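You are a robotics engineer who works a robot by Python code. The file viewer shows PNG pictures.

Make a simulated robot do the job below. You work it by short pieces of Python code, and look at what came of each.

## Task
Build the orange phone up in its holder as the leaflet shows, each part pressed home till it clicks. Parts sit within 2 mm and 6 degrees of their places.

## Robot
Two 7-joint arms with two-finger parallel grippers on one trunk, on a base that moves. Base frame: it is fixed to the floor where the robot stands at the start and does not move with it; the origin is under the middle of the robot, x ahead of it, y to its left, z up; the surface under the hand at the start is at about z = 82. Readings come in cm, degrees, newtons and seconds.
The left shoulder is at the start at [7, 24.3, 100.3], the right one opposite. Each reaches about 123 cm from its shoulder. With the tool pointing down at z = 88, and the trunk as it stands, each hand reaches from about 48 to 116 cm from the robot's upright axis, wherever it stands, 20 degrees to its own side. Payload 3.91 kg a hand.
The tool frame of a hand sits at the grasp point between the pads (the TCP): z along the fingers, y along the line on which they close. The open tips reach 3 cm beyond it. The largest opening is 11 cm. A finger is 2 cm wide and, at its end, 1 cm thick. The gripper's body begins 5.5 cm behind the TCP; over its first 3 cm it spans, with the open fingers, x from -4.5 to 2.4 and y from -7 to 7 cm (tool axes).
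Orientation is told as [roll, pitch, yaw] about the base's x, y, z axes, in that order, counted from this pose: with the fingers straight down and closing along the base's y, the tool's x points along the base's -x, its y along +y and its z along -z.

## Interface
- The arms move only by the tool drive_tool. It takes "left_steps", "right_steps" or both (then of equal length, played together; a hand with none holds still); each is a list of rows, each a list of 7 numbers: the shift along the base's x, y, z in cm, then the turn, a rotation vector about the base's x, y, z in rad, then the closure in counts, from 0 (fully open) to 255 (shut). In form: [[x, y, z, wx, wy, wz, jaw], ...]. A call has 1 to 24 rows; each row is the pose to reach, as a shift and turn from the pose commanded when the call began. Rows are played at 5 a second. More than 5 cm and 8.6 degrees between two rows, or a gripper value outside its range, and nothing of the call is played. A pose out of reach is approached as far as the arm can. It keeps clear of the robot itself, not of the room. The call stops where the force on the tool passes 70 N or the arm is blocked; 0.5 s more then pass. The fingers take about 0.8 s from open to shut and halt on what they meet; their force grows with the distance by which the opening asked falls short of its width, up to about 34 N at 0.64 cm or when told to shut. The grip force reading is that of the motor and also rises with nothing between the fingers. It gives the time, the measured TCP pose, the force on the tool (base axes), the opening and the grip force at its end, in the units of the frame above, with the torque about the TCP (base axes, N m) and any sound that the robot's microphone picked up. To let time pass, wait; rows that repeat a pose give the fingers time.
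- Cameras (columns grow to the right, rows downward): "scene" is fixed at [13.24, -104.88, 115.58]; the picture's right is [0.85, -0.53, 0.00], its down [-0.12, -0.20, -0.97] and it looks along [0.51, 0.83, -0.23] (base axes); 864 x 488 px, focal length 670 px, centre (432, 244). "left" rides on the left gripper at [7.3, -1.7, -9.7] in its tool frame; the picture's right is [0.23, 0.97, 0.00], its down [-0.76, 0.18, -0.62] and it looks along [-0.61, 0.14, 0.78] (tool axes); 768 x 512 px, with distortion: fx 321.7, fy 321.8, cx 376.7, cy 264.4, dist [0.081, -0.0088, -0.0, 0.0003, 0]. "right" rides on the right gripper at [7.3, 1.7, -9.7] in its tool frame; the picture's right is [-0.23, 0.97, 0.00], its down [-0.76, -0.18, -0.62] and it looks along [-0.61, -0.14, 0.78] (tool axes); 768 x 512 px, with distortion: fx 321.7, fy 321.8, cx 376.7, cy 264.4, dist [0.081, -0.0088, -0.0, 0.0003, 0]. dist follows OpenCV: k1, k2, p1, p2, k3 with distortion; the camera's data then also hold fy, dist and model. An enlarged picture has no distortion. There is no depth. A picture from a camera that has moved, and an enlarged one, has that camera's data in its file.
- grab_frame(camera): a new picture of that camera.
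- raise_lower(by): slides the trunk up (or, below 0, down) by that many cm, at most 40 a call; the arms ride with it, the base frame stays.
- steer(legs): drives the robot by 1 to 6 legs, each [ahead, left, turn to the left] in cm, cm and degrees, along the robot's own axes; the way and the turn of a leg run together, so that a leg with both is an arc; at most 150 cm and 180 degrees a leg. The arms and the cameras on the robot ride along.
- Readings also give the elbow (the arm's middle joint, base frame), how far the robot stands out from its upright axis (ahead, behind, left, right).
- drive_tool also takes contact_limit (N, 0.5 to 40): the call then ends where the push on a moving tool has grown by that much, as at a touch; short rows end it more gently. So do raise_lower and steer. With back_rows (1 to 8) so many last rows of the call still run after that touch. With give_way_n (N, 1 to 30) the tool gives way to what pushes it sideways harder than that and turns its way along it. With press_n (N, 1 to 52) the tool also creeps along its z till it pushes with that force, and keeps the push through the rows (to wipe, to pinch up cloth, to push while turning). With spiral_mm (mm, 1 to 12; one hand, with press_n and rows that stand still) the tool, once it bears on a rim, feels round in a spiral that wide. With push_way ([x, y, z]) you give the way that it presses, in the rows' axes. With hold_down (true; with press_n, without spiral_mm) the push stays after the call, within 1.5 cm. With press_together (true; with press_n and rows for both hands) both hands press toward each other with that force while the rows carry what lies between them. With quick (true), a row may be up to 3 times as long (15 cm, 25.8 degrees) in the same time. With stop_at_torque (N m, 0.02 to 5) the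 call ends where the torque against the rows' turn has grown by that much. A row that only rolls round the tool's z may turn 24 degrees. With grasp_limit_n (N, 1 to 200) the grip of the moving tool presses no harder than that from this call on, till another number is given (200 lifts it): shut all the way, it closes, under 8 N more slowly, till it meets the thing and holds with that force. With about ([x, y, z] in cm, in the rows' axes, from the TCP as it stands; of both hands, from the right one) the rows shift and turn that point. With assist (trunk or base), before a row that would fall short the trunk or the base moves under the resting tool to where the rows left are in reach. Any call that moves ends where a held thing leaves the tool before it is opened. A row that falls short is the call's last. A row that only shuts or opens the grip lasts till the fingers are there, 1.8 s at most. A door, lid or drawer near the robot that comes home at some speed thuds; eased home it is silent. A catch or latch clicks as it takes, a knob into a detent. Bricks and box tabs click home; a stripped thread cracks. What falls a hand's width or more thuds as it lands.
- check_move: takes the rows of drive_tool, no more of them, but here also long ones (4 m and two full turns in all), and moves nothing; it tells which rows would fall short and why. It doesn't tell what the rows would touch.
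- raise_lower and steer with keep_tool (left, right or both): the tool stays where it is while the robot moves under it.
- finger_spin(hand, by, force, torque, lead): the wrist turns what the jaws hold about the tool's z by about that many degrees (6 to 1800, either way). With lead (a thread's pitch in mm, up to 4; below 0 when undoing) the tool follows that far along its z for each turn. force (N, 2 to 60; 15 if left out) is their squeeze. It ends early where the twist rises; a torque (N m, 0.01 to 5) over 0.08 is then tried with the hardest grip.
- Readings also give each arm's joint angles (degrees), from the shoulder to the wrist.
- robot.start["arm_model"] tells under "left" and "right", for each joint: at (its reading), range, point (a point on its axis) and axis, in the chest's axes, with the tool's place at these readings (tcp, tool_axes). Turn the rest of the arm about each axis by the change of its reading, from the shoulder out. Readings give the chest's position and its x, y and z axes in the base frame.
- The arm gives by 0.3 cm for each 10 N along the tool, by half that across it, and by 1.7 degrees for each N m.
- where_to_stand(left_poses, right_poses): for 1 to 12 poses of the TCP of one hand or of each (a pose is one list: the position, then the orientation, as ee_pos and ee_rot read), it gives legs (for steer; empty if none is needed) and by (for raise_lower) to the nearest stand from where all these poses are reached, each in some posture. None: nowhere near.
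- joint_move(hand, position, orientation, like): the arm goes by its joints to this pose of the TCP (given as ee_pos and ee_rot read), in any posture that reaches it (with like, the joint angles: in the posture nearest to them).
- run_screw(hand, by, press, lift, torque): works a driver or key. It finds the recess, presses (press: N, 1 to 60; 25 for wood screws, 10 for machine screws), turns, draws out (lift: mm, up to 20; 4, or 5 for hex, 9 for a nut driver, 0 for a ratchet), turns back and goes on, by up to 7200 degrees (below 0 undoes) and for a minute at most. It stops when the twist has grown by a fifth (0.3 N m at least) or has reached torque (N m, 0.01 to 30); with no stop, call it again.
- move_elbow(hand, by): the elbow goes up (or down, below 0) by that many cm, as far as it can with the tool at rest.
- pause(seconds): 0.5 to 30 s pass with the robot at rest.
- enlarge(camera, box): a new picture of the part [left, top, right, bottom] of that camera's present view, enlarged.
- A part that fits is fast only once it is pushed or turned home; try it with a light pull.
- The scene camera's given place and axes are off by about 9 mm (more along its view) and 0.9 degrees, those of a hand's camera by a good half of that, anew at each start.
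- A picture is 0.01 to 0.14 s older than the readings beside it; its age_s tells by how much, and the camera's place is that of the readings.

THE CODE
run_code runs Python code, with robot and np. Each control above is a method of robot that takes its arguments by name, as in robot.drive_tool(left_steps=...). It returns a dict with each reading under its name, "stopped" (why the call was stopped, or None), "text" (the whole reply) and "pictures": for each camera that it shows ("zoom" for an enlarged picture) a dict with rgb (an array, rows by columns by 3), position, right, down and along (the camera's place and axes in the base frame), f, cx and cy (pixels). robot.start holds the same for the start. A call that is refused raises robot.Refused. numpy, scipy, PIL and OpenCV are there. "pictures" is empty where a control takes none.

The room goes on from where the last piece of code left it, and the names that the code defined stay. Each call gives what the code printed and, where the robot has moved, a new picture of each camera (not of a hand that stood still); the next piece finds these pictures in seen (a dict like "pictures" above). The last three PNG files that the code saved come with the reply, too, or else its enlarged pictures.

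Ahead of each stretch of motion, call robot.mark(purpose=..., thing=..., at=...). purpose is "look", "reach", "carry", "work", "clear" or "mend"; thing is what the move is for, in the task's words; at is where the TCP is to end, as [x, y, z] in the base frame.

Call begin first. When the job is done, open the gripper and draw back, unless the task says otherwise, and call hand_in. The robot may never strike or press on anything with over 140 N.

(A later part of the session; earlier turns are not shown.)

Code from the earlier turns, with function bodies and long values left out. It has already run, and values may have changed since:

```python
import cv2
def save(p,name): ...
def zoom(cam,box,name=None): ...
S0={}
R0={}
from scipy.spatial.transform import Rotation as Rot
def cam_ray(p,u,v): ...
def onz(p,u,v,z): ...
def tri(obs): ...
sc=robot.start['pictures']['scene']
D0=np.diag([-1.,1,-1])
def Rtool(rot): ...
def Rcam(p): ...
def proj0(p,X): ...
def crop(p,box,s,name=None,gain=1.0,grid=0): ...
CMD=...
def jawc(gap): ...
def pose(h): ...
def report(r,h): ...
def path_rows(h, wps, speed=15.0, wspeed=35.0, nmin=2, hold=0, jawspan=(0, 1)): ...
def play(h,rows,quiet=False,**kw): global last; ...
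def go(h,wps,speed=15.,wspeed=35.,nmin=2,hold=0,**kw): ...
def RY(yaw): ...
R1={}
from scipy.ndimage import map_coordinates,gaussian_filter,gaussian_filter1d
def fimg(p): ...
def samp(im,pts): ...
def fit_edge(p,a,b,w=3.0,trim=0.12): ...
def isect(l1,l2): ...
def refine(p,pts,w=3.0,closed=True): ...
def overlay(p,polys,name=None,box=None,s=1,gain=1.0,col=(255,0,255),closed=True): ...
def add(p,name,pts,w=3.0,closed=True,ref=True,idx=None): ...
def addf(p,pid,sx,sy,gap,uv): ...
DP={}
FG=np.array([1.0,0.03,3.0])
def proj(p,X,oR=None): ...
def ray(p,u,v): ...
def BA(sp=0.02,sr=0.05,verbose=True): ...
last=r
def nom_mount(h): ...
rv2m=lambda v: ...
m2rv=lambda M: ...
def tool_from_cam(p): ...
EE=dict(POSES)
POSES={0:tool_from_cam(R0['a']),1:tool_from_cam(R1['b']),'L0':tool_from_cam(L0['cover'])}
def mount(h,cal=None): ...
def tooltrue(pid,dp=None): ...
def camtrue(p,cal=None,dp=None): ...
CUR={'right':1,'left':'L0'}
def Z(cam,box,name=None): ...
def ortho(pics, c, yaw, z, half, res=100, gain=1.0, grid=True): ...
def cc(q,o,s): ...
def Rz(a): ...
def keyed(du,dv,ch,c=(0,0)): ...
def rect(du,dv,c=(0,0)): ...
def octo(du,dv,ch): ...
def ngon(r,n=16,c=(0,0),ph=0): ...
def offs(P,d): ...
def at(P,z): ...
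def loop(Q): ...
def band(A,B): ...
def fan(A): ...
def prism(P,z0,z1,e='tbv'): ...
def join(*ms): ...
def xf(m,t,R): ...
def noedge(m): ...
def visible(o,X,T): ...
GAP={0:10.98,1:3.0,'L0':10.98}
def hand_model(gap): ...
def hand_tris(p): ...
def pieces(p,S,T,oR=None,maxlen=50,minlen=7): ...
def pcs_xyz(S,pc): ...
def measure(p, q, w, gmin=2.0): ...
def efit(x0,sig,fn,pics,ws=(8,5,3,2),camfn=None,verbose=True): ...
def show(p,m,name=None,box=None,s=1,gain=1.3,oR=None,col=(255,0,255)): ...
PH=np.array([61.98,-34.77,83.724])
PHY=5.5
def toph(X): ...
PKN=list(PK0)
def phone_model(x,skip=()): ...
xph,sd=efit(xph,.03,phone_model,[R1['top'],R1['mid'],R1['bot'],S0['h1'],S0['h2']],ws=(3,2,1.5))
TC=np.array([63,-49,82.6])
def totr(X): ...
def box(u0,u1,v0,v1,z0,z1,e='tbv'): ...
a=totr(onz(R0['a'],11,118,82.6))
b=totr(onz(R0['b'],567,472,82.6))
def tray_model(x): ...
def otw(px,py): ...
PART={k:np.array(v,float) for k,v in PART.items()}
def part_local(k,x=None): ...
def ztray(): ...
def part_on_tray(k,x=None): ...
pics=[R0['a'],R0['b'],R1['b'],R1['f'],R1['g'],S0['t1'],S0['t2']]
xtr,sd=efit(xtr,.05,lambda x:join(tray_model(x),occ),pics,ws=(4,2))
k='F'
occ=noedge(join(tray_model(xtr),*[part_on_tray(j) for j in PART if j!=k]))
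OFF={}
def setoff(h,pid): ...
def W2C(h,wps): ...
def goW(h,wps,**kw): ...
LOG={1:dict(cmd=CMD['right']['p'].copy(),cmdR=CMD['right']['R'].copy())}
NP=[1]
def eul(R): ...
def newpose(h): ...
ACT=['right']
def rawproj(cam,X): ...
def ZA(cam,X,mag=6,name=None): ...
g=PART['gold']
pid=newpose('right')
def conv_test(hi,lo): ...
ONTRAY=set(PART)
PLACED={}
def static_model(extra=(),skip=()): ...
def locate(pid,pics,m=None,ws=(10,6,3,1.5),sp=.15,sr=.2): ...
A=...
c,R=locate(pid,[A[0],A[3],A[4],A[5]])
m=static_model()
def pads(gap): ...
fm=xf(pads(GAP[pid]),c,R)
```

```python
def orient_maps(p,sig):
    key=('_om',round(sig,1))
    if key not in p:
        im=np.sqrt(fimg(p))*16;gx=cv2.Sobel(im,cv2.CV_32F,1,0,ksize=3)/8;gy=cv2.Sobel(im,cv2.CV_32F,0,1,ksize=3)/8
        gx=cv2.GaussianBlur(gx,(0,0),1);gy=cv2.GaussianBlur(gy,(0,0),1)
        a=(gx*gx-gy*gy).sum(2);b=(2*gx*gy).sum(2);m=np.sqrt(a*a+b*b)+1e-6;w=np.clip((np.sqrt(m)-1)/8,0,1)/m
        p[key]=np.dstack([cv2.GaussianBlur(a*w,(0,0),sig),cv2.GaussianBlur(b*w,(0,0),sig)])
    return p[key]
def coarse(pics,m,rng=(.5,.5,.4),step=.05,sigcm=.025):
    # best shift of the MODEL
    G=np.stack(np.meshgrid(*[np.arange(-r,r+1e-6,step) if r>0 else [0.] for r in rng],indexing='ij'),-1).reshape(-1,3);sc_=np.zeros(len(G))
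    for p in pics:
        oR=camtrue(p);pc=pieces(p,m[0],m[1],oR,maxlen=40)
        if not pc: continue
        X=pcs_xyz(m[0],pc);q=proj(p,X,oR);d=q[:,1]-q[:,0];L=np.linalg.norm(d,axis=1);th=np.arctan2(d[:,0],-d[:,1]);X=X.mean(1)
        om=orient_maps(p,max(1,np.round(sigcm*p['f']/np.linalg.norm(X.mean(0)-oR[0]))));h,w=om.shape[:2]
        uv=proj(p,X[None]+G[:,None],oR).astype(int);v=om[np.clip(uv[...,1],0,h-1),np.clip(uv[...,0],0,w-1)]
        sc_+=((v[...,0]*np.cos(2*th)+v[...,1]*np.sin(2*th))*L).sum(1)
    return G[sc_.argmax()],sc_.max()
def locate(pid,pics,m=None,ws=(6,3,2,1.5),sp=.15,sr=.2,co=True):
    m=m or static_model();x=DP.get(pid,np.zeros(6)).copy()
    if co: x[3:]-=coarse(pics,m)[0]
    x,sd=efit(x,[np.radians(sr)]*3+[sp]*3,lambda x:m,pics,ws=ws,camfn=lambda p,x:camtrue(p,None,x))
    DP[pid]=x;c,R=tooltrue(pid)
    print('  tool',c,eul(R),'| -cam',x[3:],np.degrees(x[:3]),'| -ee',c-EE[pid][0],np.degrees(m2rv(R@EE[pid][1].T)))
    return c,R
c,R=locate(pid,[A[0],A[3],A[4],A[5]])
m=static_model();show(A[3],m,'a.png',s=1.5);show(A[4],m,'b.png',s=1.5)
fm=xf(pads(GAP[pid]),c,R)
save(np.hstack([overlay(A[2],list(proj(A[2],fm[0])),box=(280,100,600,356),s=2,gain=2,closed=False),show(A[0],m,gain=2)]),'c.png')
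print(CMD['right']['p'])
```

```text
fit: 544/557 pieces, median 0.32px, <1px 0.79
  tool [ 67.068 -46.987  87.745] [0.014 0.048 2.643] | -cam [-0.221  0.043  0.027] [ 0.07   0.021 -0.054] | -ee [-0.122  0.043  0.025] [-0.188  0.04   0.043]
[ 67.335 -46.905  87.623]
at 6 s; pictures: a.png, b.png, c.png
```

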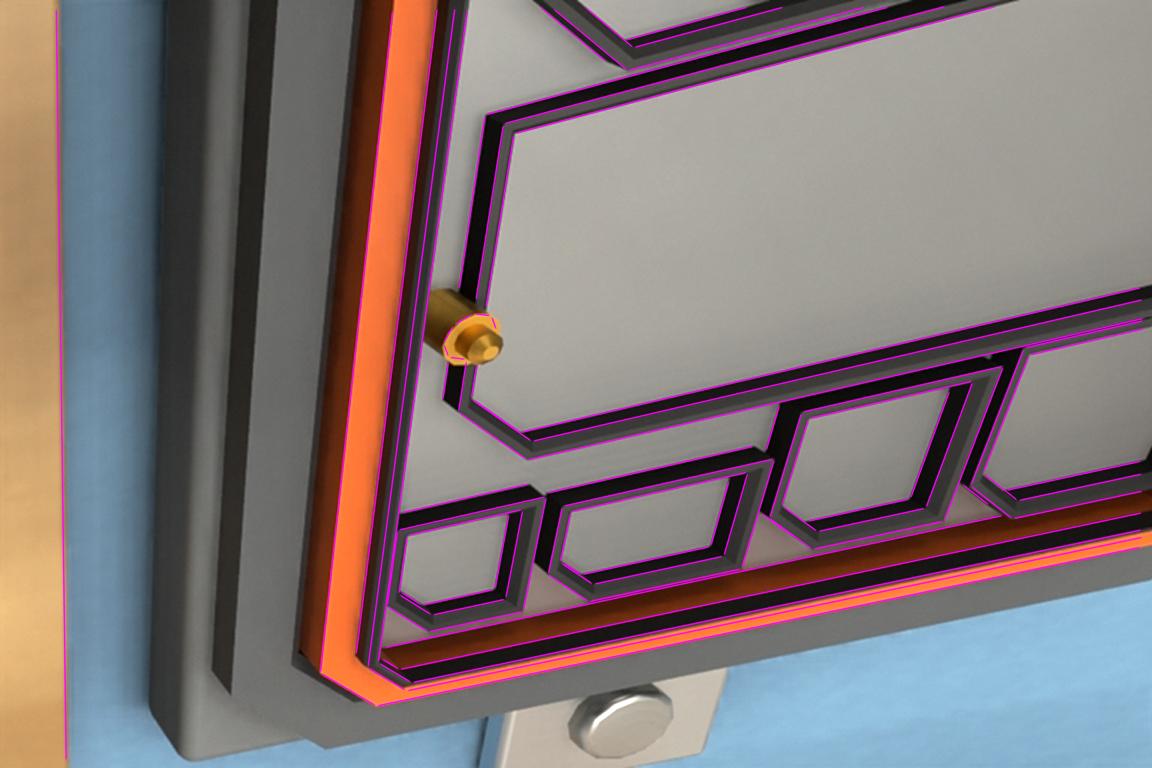

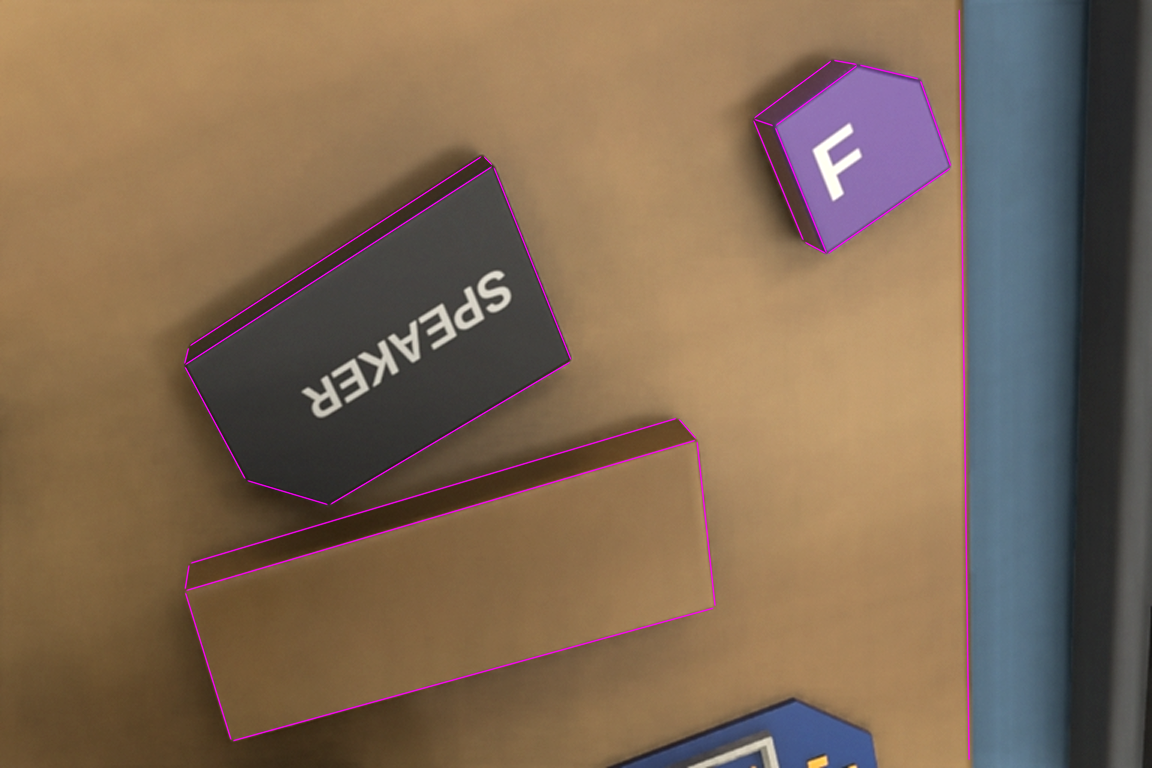

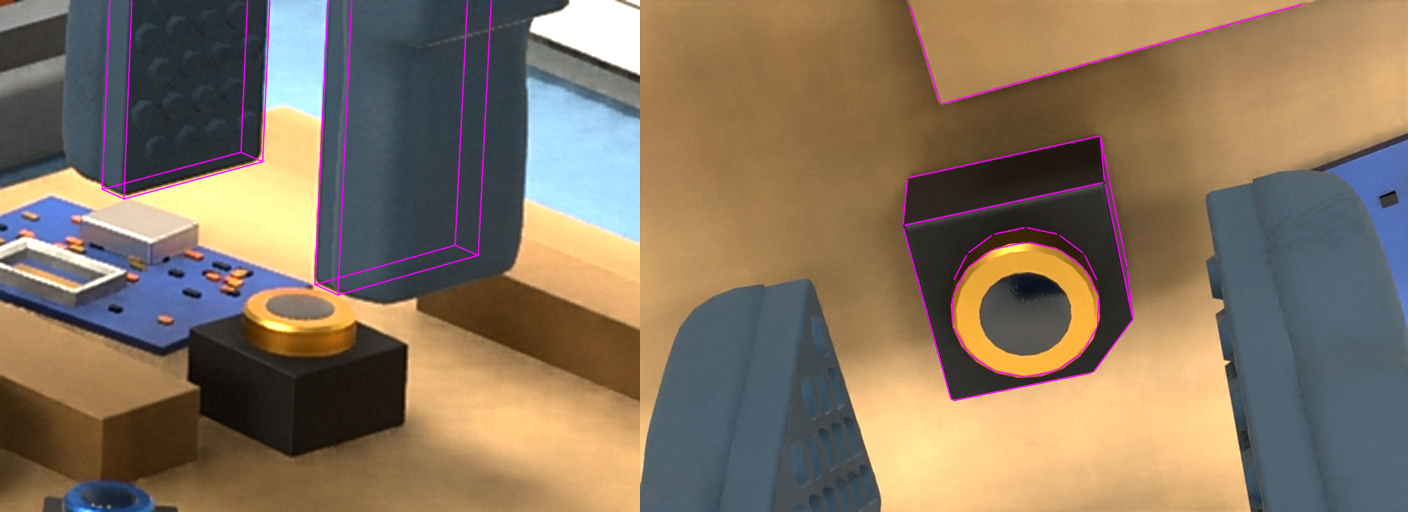

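```python
A2=A
setoff('right',pid)
g=PART['gold']
r=goW('right',[([g[0],g[1],86.25],RY(2.5),2.6)],speed=4,hold=1)
def grip(h,gap,n=1,**kw):
    return play(h,[[0,0,0,0,0,0,jawc(gap)]]*n,**kw)
pid=newpose('right')
A=[ZA('right',[g[0],g[1],83.2],6),Z('right',[520,90,768,256]),Z('right',[340,5,540,170]),Z('right',[165,60,345,280]),ZA('scene',[g[0],g[1],84],6,'c.png')]
c,R=locate(pid,A[:4]);setoff('right',pid)
```

```text
off [ 0.266  0.082 -0.121] [ 0.028  0.145 -0.116]
{'time_s': 6.8, 'stopped': None, 'ee_pos': [67.44, -46.94, 86.12], 'ee_rot': [0.2, 0.0, 2.6], 'wrist_force': [-0.2, 0.4, 0.1], 'ft_torque': [0.02, 0.0, 0.03], 'finger_gap': 2.69, 'finger_force': 0.0}
    right joints allow a turn about the tool's z of : [160.0, -200.0]
  fit: 535/554 pieces, median 0.32px, <1px 0.77
  tool [ 67.279 -46.992  86.323] [0.062 0.019 2.654] | -cam [-0.123  0.078  0.114] [-0.099 -0.038  0.019] | -ee [-0.161 -0.052  0.203] [-0.139  0.013  0.054]
  off [ 0.201  0.005 -0.194] [-0.033  0.123 -0.27 ]
at 7 s; pictures: scene, right, c.png
```

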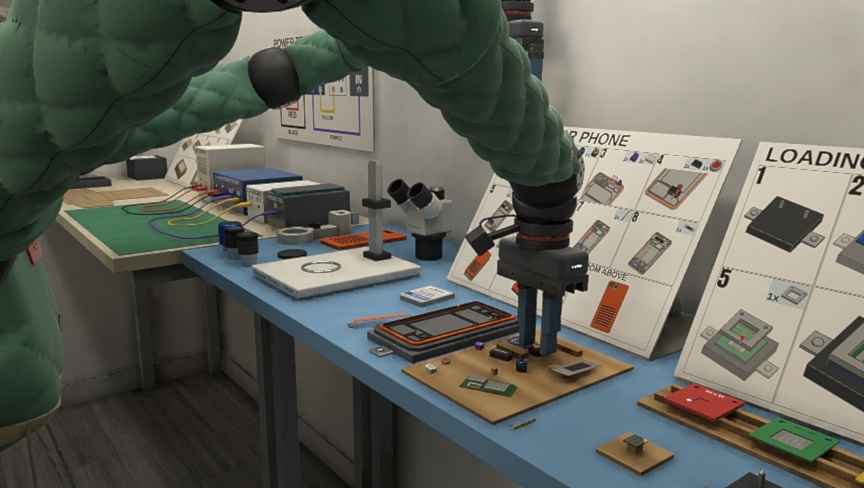

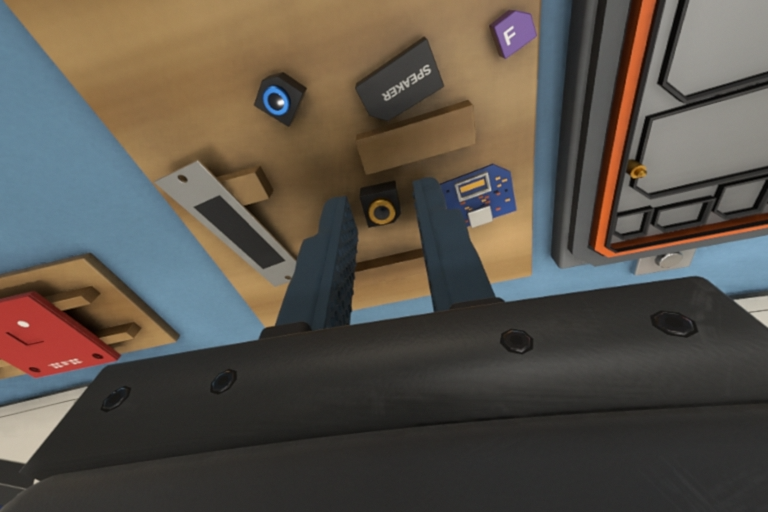

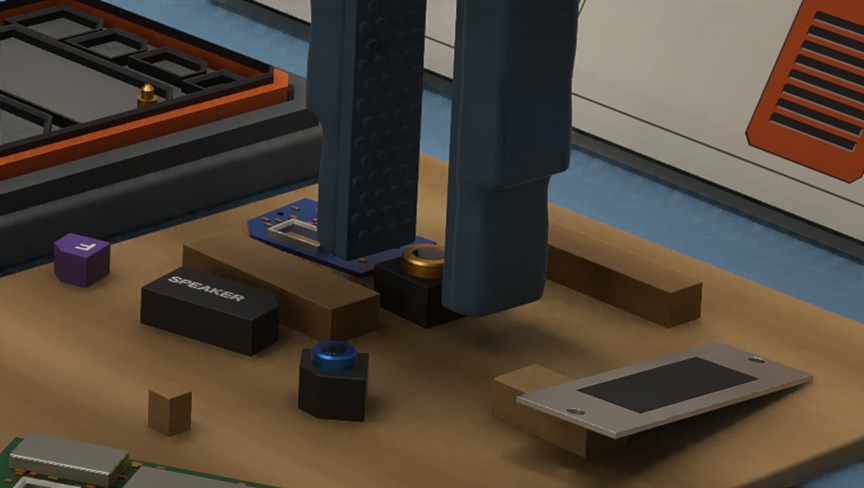

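```python
d=[-.03,-.07,-.10]
r=play('right',[[*d,0,0,0,jawc(2.6)],[*d,0,0,0,255],[*d,0,0,0,255]],grasp_limit_n=14)
pid=newpose('right')
A=[ZA('right',[g[0],g[1],83.2],6,'a.png'),Z('right',[520,90,768,256]),Z('right',[340,5,540,170]),Z('right',[165,60,345,280]),ZA('scene',[g[0],g[1],84],6,'c.png')]
c,R=locate(pid,A[1:4],static_model(skip=('gold',)));setoff('right',pid)
def fit_body(mloc,t,R,pics,occ=None,sig=(.1,.1,.03,1,1,2),ws=(8,4,2),co=None):
    occ=noedge(occ) if occ is not None else (np.zeros((0,2,3)),np.zeros((0,3,3)))
    t=np.array(t,float)
    if co: t=t+coarse(pics,join(xf(mloc,t,R),occ),rng=co,step=.03)[0]
    fn=lambda x:join(xf(mloc,t+x[:3],rv2m(np.radians(x[3:]))@R),occ)
    x,sd=efit(np.zeros(6),sig,fn,pics,ws=ws)
    print('  body',t+x[:3],Rot.from_matrix(rv2m(np.radians(x[3:]))@R).as_euler('xyz',degrees=True),'sd',sd)
    return t+x[:3],rv2m(np.radians(x[3:]))@R
t,Rb=fit_body(part_local('gold'),[g[0],g[1],ztray()],Rz(g[2]),[A[0],A[4]])
HELD=(R.T@(t-c),R.T@Rb);print(HELD[0])
show(A[0],xf(part_local('gold'),t,Rb),'a.png',gain=2)
```

```text
{'time_s': 8.3, 'stopped': None, 'ee_pos': [67.38, -46.95, 86.13], 'ee_rot': [0.2, -0.1, 2.6], 'wrist_force': [-0.6, 0.4, 0.3], 'ft_torque': [0.02, 0.0, 0.01], 'finger_gap': 1.54, 'finger_force': 11.7}
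    left_mean force : [0.36, 0.09, 0.04]
    right_mean force : [-0.53, 0.07, -0.16]
    right joints allow a turn about the tool's z of : [160.0, -200.0]
  fit: 429/449 pieces, median 0.33px, <1px 0.79
  tool [ 67.201 -47.     86.266] [ 0.021 -0.119  2.652] | -cam [-0.309  0.02   0.053] [-0.016 -0.01   0.015] | -ee [-0.179 -0.05   0.136] [-0.178 -0.027  0.051]
  off [ 0.249 -0.057 -0.237] [ 0.002  0.263 -0.268]
  fit: 47/48 pieces, median 0.40px, <1px 0.75
  body [ 67.206 -46.983  82.628] [-0.752 -1.028 92.959] sd [0.006 0.008 0.011 0.441 0.171 0.291]
[0.002 0.016 3.638]
at 8 s; pictures: scene, right, c.png, a.png
```

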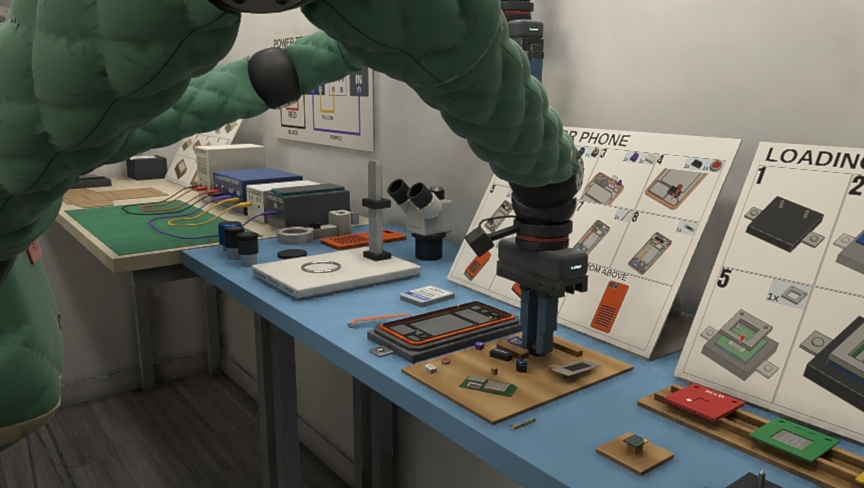

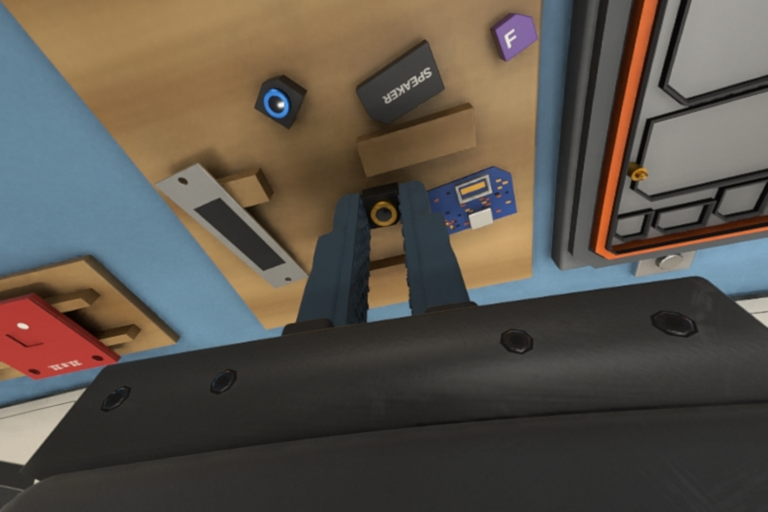

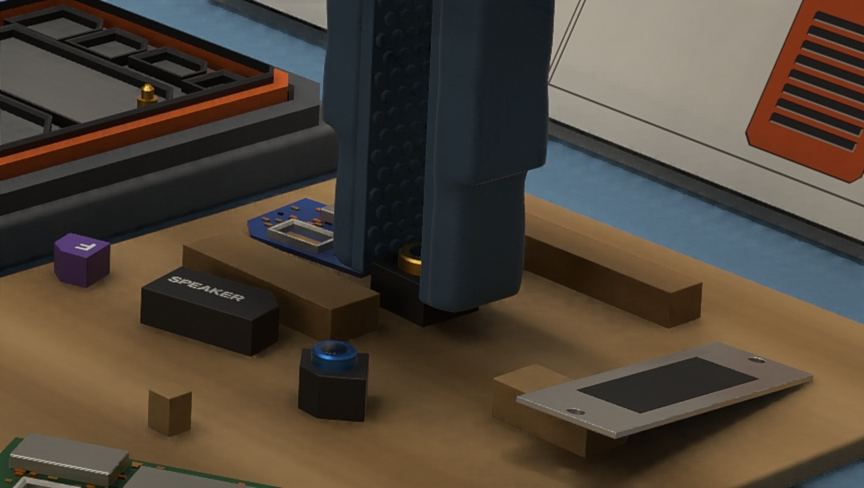

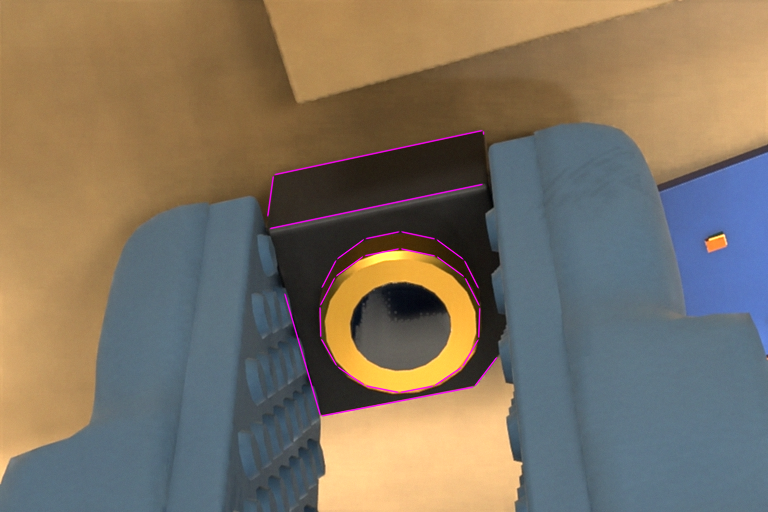

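```python
def pocket(k):
    uv=xph[40:42] if k=='mot' else xph[5*PKN.index(k):5*PKN.index(k)+2]
    return PH+[0,0,xph[61]]+Rz(PHY+xph[60])@[*uv,0]
def pyaw(): return PHY+xph[60]
HELD=(R.T@(np.array([t[0],t[1],ztray()])-c),R.T@Rz(92.65))
pk=pocket('gold');print(pk)
robot.mark(purpose='carry',thing='gold-ring camera',at=[pk[0],pk[1],pk[2]+3.66])
yw=pyaw()-90
r=goW('right',[(c+[0,0,3.2],RY(2.6),None),([pk[0],pk[1],89.8],RY(yw),None),([pk[0],pk[1],88.2],RY(yw),None)],speed=10,wspeed=38,hold=2)
pid=newpose('right')
A=[ZA('right',pk+[0,0,.6],6,'a.png'),ZA('right',PH+Rz(PHY)@[3,0,0],2.5,'b.png'),ZA('scene',pk+[0,0,.6],6,'c.png')]
```

```text
[ 69.025 -31.518  83.722]
{'time_s': 12.0, 'stopped': None, 'ee_pos': [69.2, -31.58, 88.24], 'ee_rot': [-0.4, -0.1, -84.5], 'wrist_force': [0.5, -0.5, -0.2], 'ft_torque': [-0.02, -0.01, -0.02], 'finger_gap': 1.54, 'finger_force': 12.0}
    left_mean force : [-0.12, -0.1, 0.0]
    right_mean force : [-0.04, -0.71, -0.64]
    right joints allow a turn about the tool's z of : [50.0, -310.0]
at 12 s; pictures: scene, right, a.png, b.png, c.png
```

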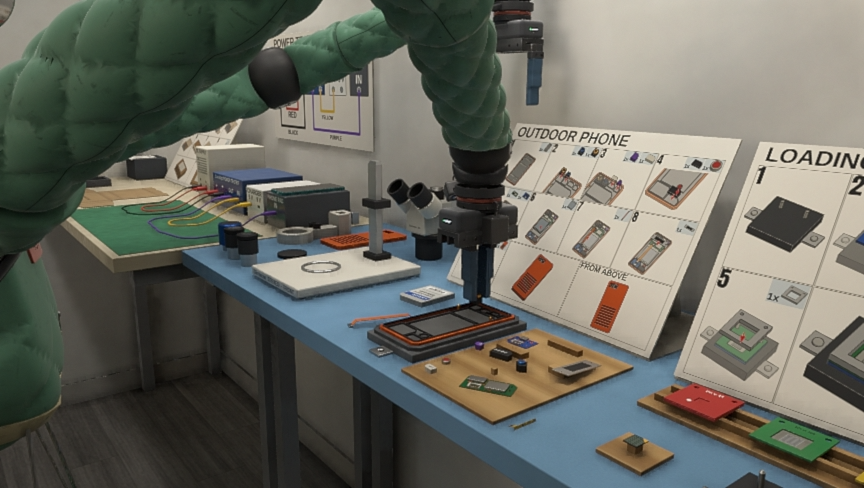

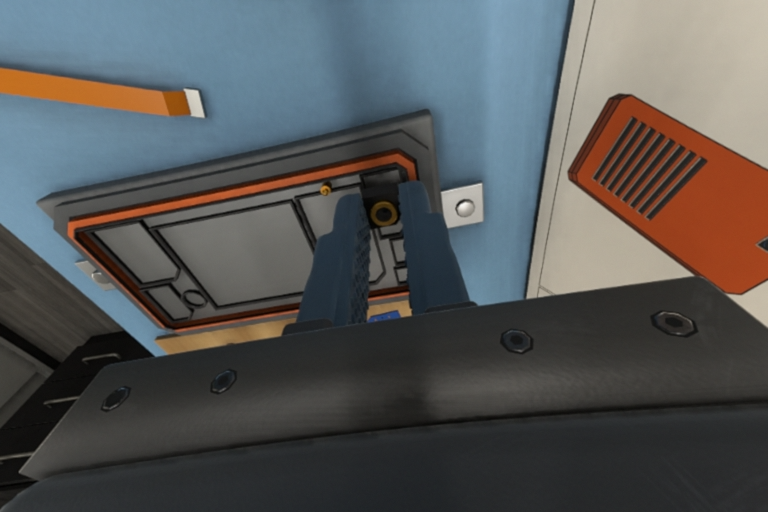

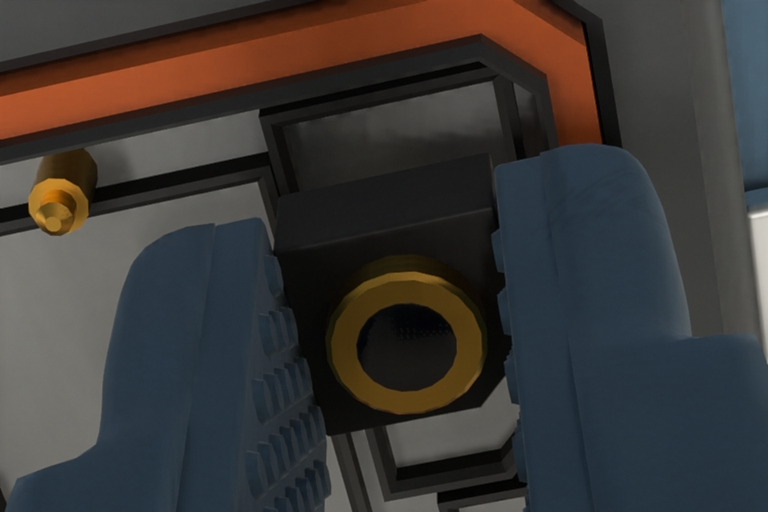

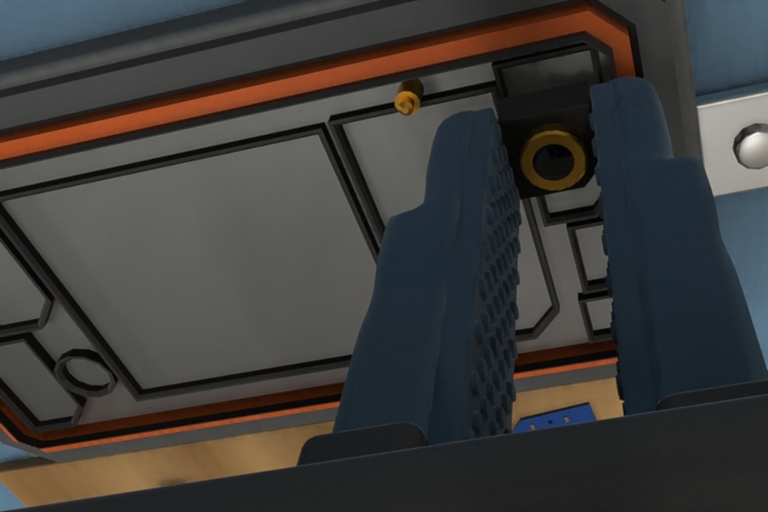

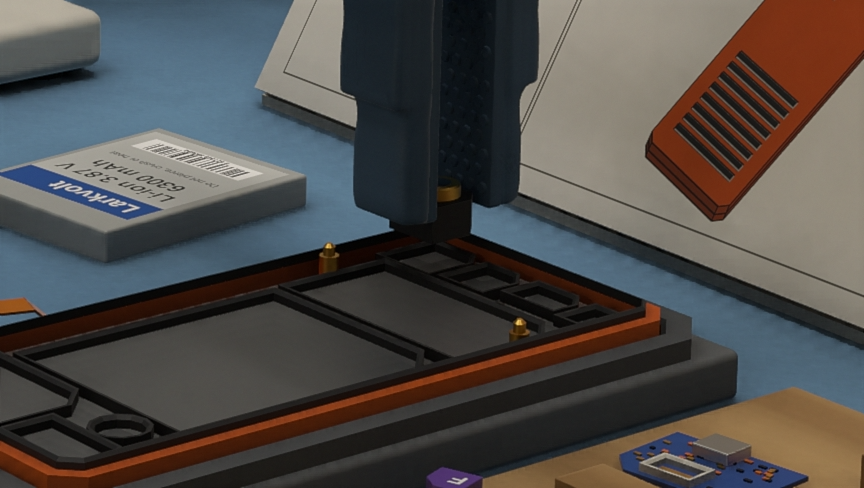

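```python
A+=[Z('right',[60,170,300,335])]
FLEXPICS=[Z('right',[110,60,238,145],'c.png'),Z('right',[0,40,160,147])]
def held_m(k,pid,H=None):
    c,R=tooltrue(pid);H=H or HELD;return xf(part_local(k),c+R@H[0],R@H[1])
ONTRAY.discard('gold')
c,R=locate(pid,[A[0],A[1],A[3]],static_model([noedge(held_m('gold',pid))]));setoff('right',pid)
t,Rb=fit_body(part_local('gold'),c+R@HELD[0],R@HELD[1],[A[0],A[2]],sig=(.05,.05,.03,.3,.3,.5),ws=(4,2))
print('pred',c+R@HELD[0],'pocket',pk)
m=static_model([held_m('gold',pid)])
show(A[0],m,'a.png',s=1.5,gain=2);show(A[2],m,'b.png',box=(300,150,600,350),s=4,gain=3)
```

```text
fit: 704/732 pieces, median 0.24px, <1px 0.84
  tool [ 68.987 -31.699  88.296] [ -0.426  -0.27  -84.555] | -cam [-0.215 -0.229 -0.011] [-0.147  0.071 -0.092] | -ee [-0.213 -0.119  0.056] [-0.172  0.009 -0.055]
  off [ 0.287  0.124 -0.332] [ 0.311 -0.136 -0.252]
  fit: 46/55 pieces, median 0.36px, <1px 0.60
  body [ 68.974 -31.726  84.631] [-0.04   0.365  5.28 ] sd [0.005 0.009 0.014 0.179 0.263 0.206]
pred [ 68.977 -31.716  84.638] pocket [ 69.025 -31.518  83.722]
at 12 s; pictures: c.png, a.png, b.png
```

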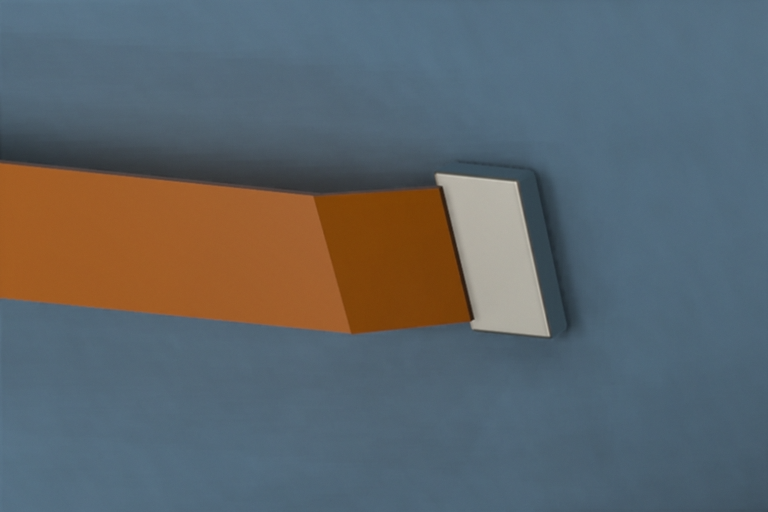

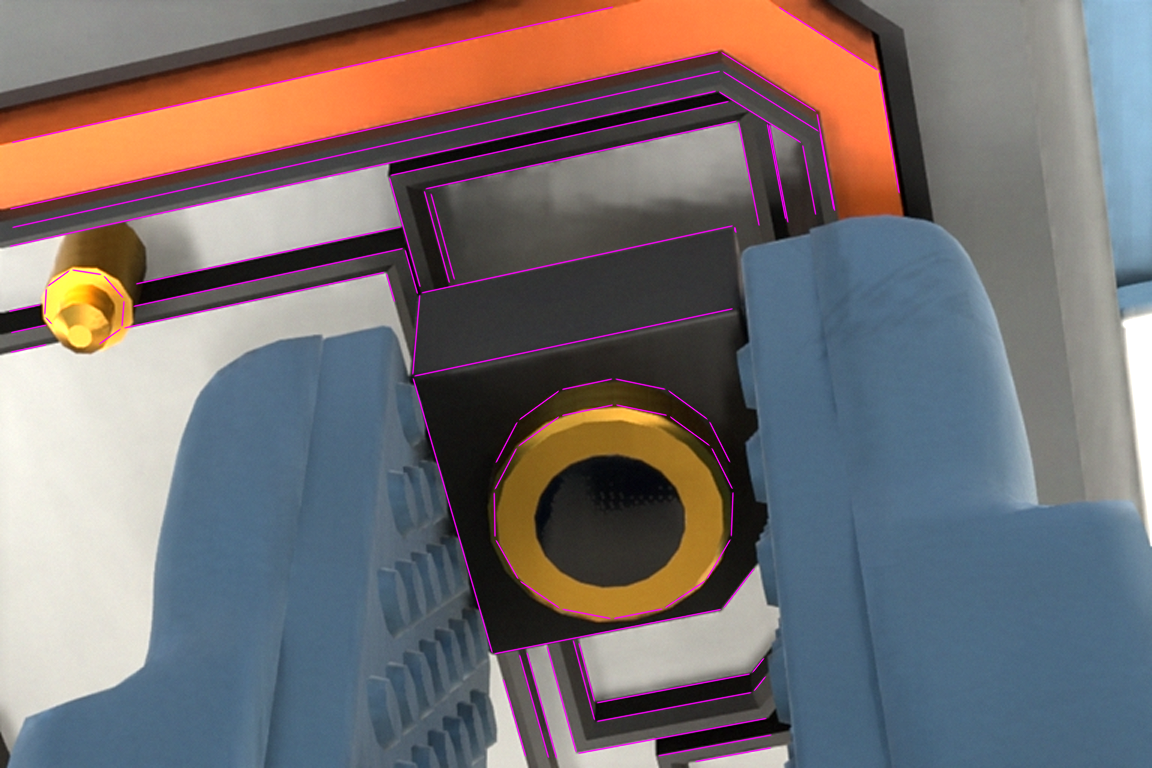

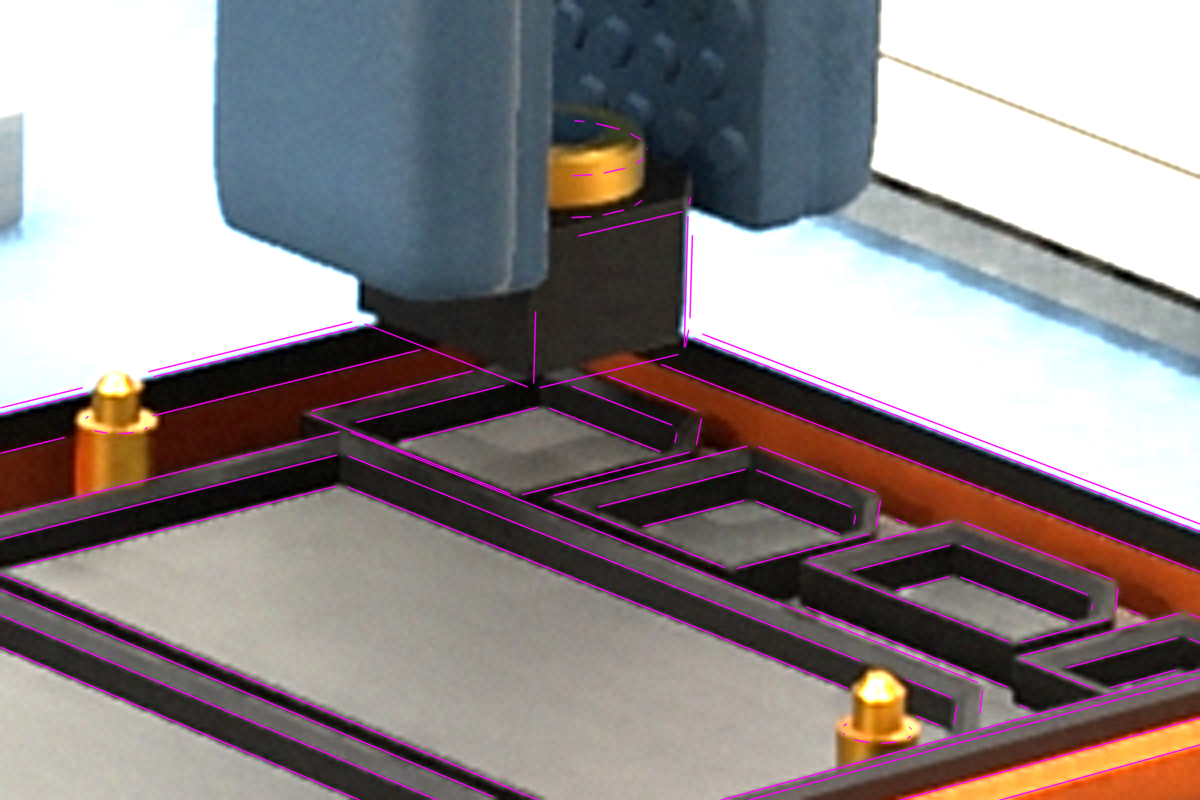

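```python
def tool_for(t,Rb,H=None):
    H=H or HELD;R=Rb@H[1].T;return t-R@H[0],R
ct,Rt=tool_for(pk,Rz(pyaw()));print(ct,eul(Rt))
r=goW('right',[(ct+[0,0,.55],Rt,None),(ct+[0,0,.08],Rt,None)],speed=1.2,hold=2,contact_limit=3)
def look_phone(k,extra=None,held=True,nm=('a.png','c.png')):
    global pid,A,c,R
    pid=newpose('right');pk=pocket(k)
    A=[ZA('right',pk+[0,0,.5],6,nm[0]),ZA('right',PH+Rz(PHY)@[np.sign(toph(pk)[0])*3,0,0],2.5),ZA('scene',pk+[0,0,.6],6,nm[1]),ZA('right',PH+Rz(PHY)@[-np.sign(toph(pk)[0])*3,0,0],3)]
    c,R=locate(pid,[A[0],A[1],A[3]],static_model([noedge(held_m(k,pid) if held else xf(part_local(k),pk,Rz(pyaw())))]));setoff('right',pid)
    if held: print('  part-pocket (phone axes)',(c+R@HELD[0]-pk)@Rz(pyaw()))
look_phone('gold')
```

```text
[ 69.007 -31.514  87.379] [  0.021  -0.119 -84.537]
{'time_s': 13.8, 'stopped': None, 'ee_pos': [69.16, -31.4, 87.34], 'ee_rot': [0.3, 0.1, -84.4], 'wrist_force': [-0.2, 0.4, 0.1], 'ft_torque': [0.0, -0.02, 0.01], 'finger_gap': 1.54, 'finger_force': 11.9}
    left_mean force : [-0.1, -0.18, 0.22]
    right_mean force : [0.24, 0.04, 0.71]
    right joints allow a turn about the tool's z of : [50.0, -310.0]
  fit: 579/615 pieces, median 0.23px, <1px 0.84
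  tool [ 69.004 -31.534  87.346] [  0.205  -0.061 -84.57 ] | -cam [-0.215 -0.173  0.093] [-0.225 -0.001 -0.073] | -ee [-0.156 -0.134  0.006] [-0.169  0.079 -0.17 ]
  off [ 0.29   0.145 -0.219] [ 0.236  0.042 -0.219]
  part-pocket (phone axes) [ 0.007 -0.016 -0.033]
at 14 s; pictures: scene, right, a.png, c.png
```

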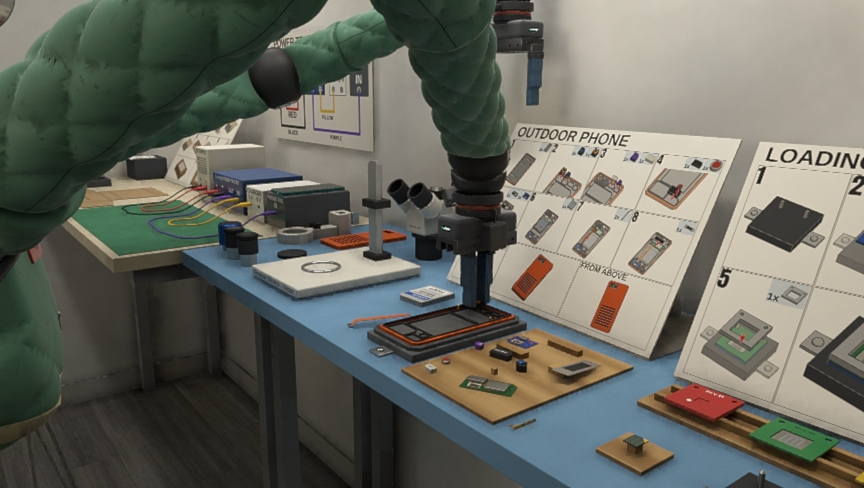

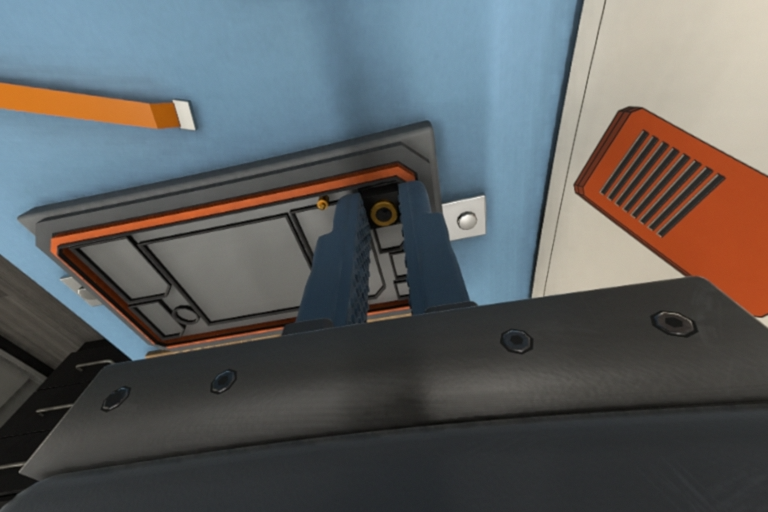

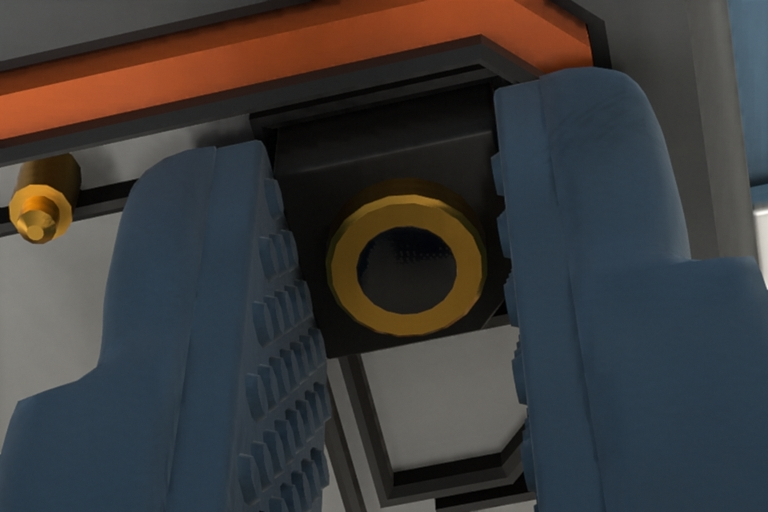

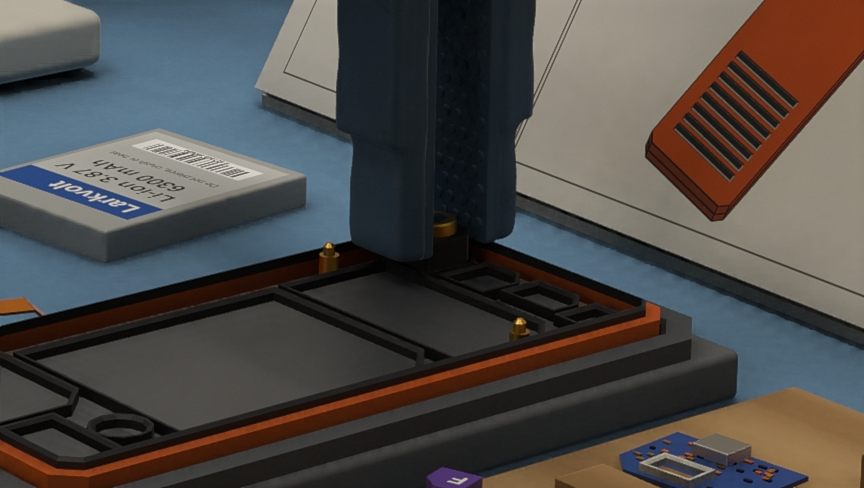

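```python
robot.mark(purpose='work',thing='gold-ring camera',at=list(map(float,ct)))
r=play('right',[[0,0,-z,0,0,0,255] for z in(.08,.16,.24,.3,.3,.3)],contact_limit=12)
print(r['text'])
```

```text
{'time_s': 15.2, 'stopped': None, 'ee_pos': [69.18, -31.39, 87.32], 'ee_rot': [0.3, 0.0, -84.5], 'wrist_force': [-2.9, -1.0, 7.1], 'ft_torque': [-0.01, 0.0, 0.04], 'finger_gap': 1.49, 'finger_force': 11.5}
    left_mean force : [0.12, 0.13, -0.55]
    right_mean force : [-3.37, -1.69, 7.91]
    right joints allow a turn about the tool's z of : [50.0, -310.0]
time_s: 15.2
left_ee_pos: [87.63, -14.22, 114.83]
left_ee_rot: [0.1, 0.1, 0.0]
left_wrist_force: [-0.9, -0.6, 0.4]
left_mean force: [0.12, 0.13, -0.55]
left_ft_torque: [0.0, 0.0, -0.02]
left_finger_gap: 10.98
left_finger_force: 0.0
left_joint angles: [106.4, 3.3, -76.2, 58.2, -83.6, 110.6, -122.0]
left_elbow: [58.73, 23.88, 116.39]
right_ee_pos: [69.18, -31.39, 87.32]
right_ee_rot: [0.3, 0.0, -84.5]
right_wrist_force: [-2.9, -1.0, 7.1]
right_mean force: [-3.37, -1.69, 7.91]
right_ft_torque: [-0.01, 0.0, 0.04]
right_finger_gap: 1.49
right_finger_force: 11.5
right_joint angles: [-40.1, 134.3, 32.6, 115.5, 114.1, -62.6, 131.6]
right_elbow: [34.93, -61.49, 128.04]
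right joints allow a turn about the tool's z of: [50.0, -310.0]
trunk travel left (down, up): [-44.8, 49.2]
robot x, y, heading: [-0.07, -0.24, 0.0]
stands out: [94.0, 27.0, 32.7, 72.0]
chest position: [0.86, -0.31, 100.26]
chest axes: [[1.0, -0.0001, -0.0094], [0.0001, 1.0, 0.0033], [0.0094, -0.0033, 1.0]]
at 15 s; pictures: scene
```

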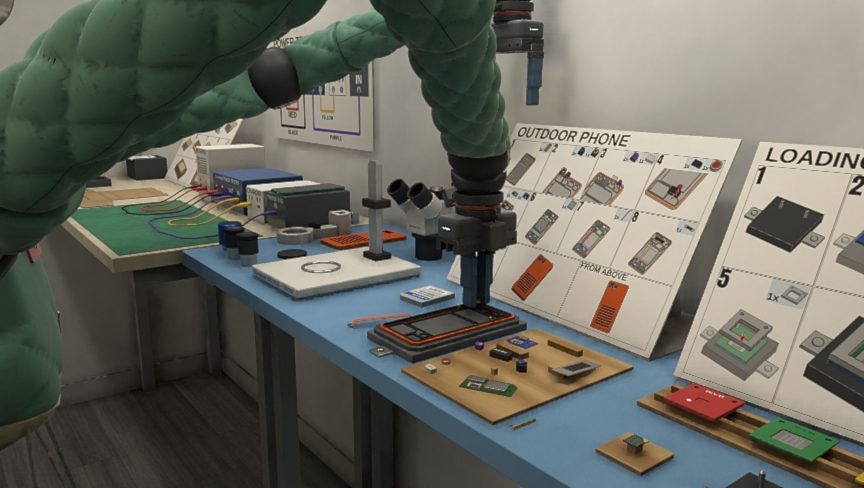

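```python
look_phone('gold')
t,Rb=fit_body(part_local('gold'),pk,Rz(pyaw()),[A[0],A[2]],occ=phone_model(xph),sig=(.05,.05,.1,1,1,1),ws=(6,4,2));print((t-pk)@Rz(pyaw()))
m=static_model([xf(part_local('gold'),pk,Rz(pyaw()))])
show(A[0],m,'a.png',s=1.5,gain=2.5);show(A[2],m,'c.png',box=(300,150,600,350),s=4,gain=3)
```

```text
fit: 574/608 pieces, median 0.23px, <1px 0.84
  tool [ 69.005 -31.533  87.339] [  0.228  -0.07  -84.564] | -cam [-0.233 -0.174  0.1  ] [-0.18  -0.018 -0.053] | -ee [-0.175 -0.143  0.019] [-0.077  0.065 -0.064]
  off [ 0.289  0.144 -0.512] [ 0.243  0.066 -0.226]
  part-pocket (phone axes) [ 0.009 -0.016 -0.04 ]
  fit: 35/38 pieces, median 0.38px, <1px 0.66
  body [ 69.043 -31.534  83.703] [-0.162 -0.944  5.429] sd [0.01  0.022 0.032 0.338 0.514 0.396]
[ 0.017 -0.018 -0.019]
at 15 s; pictures: a.png, c.png
```

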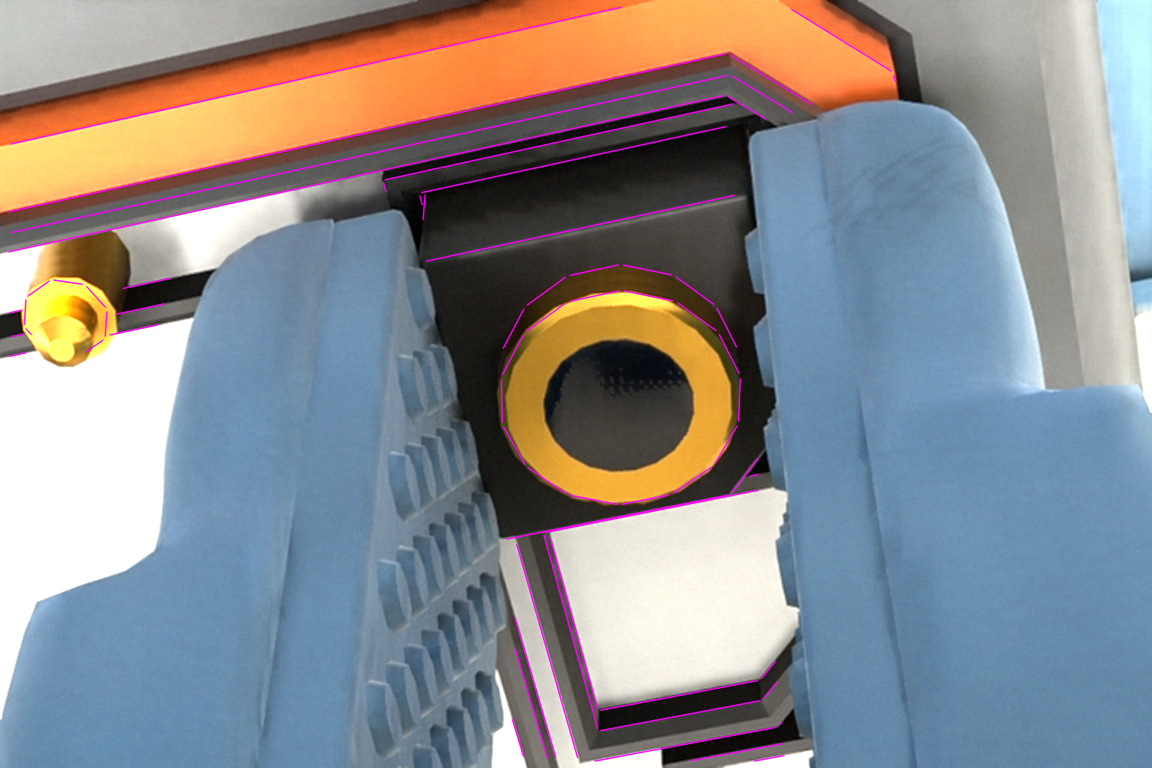

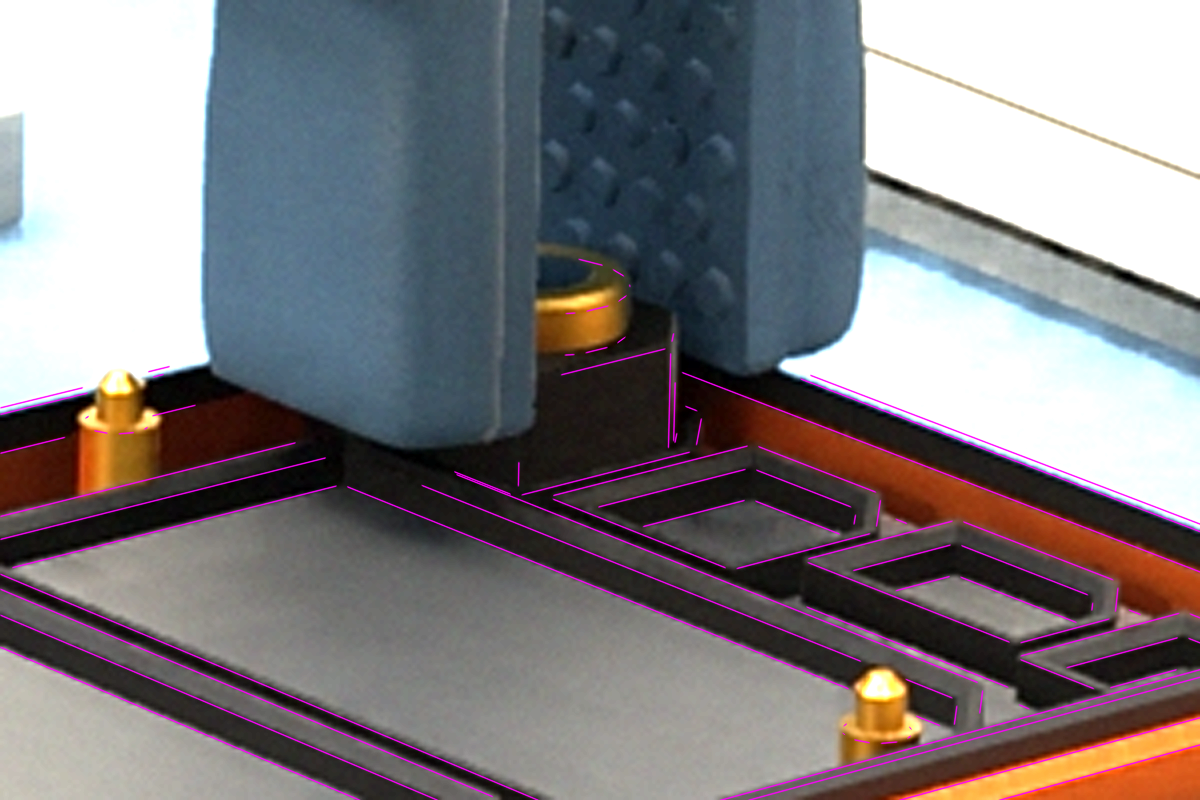

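```python
def padview(p,pid,extra=None,s=4,gain=3,half=(100,70)):
    c,R=tooltrue(pid);fm=xf(pads(GAP[pid]),c,R);u,v=proj(p,c+R@[0,0,3]).astype(int)
    L=list(proj(p,fm[0]))
    if extra is not None:
        pc=pieces(p,*extra,maxlen=1e4,minlen=3)
        if pc: L+=list(proj(p,pcs_xyz(extra[0],pc)))
    return overlay(p,L,box=(u-half[0],v-half[1],u+half[0],v+half[1]),s=s,gain=gain,closed=False)
ims=[]
for k in (4,5,7):
    p=[q for q in LOG[k]['pics'] if q['cam']=='scene'][0];ims.append(padview(p,k,held_m('gold',k)))
save(np.vstack(ims),'a.png')
```

```text
at 15 s; pictures: a.png
```

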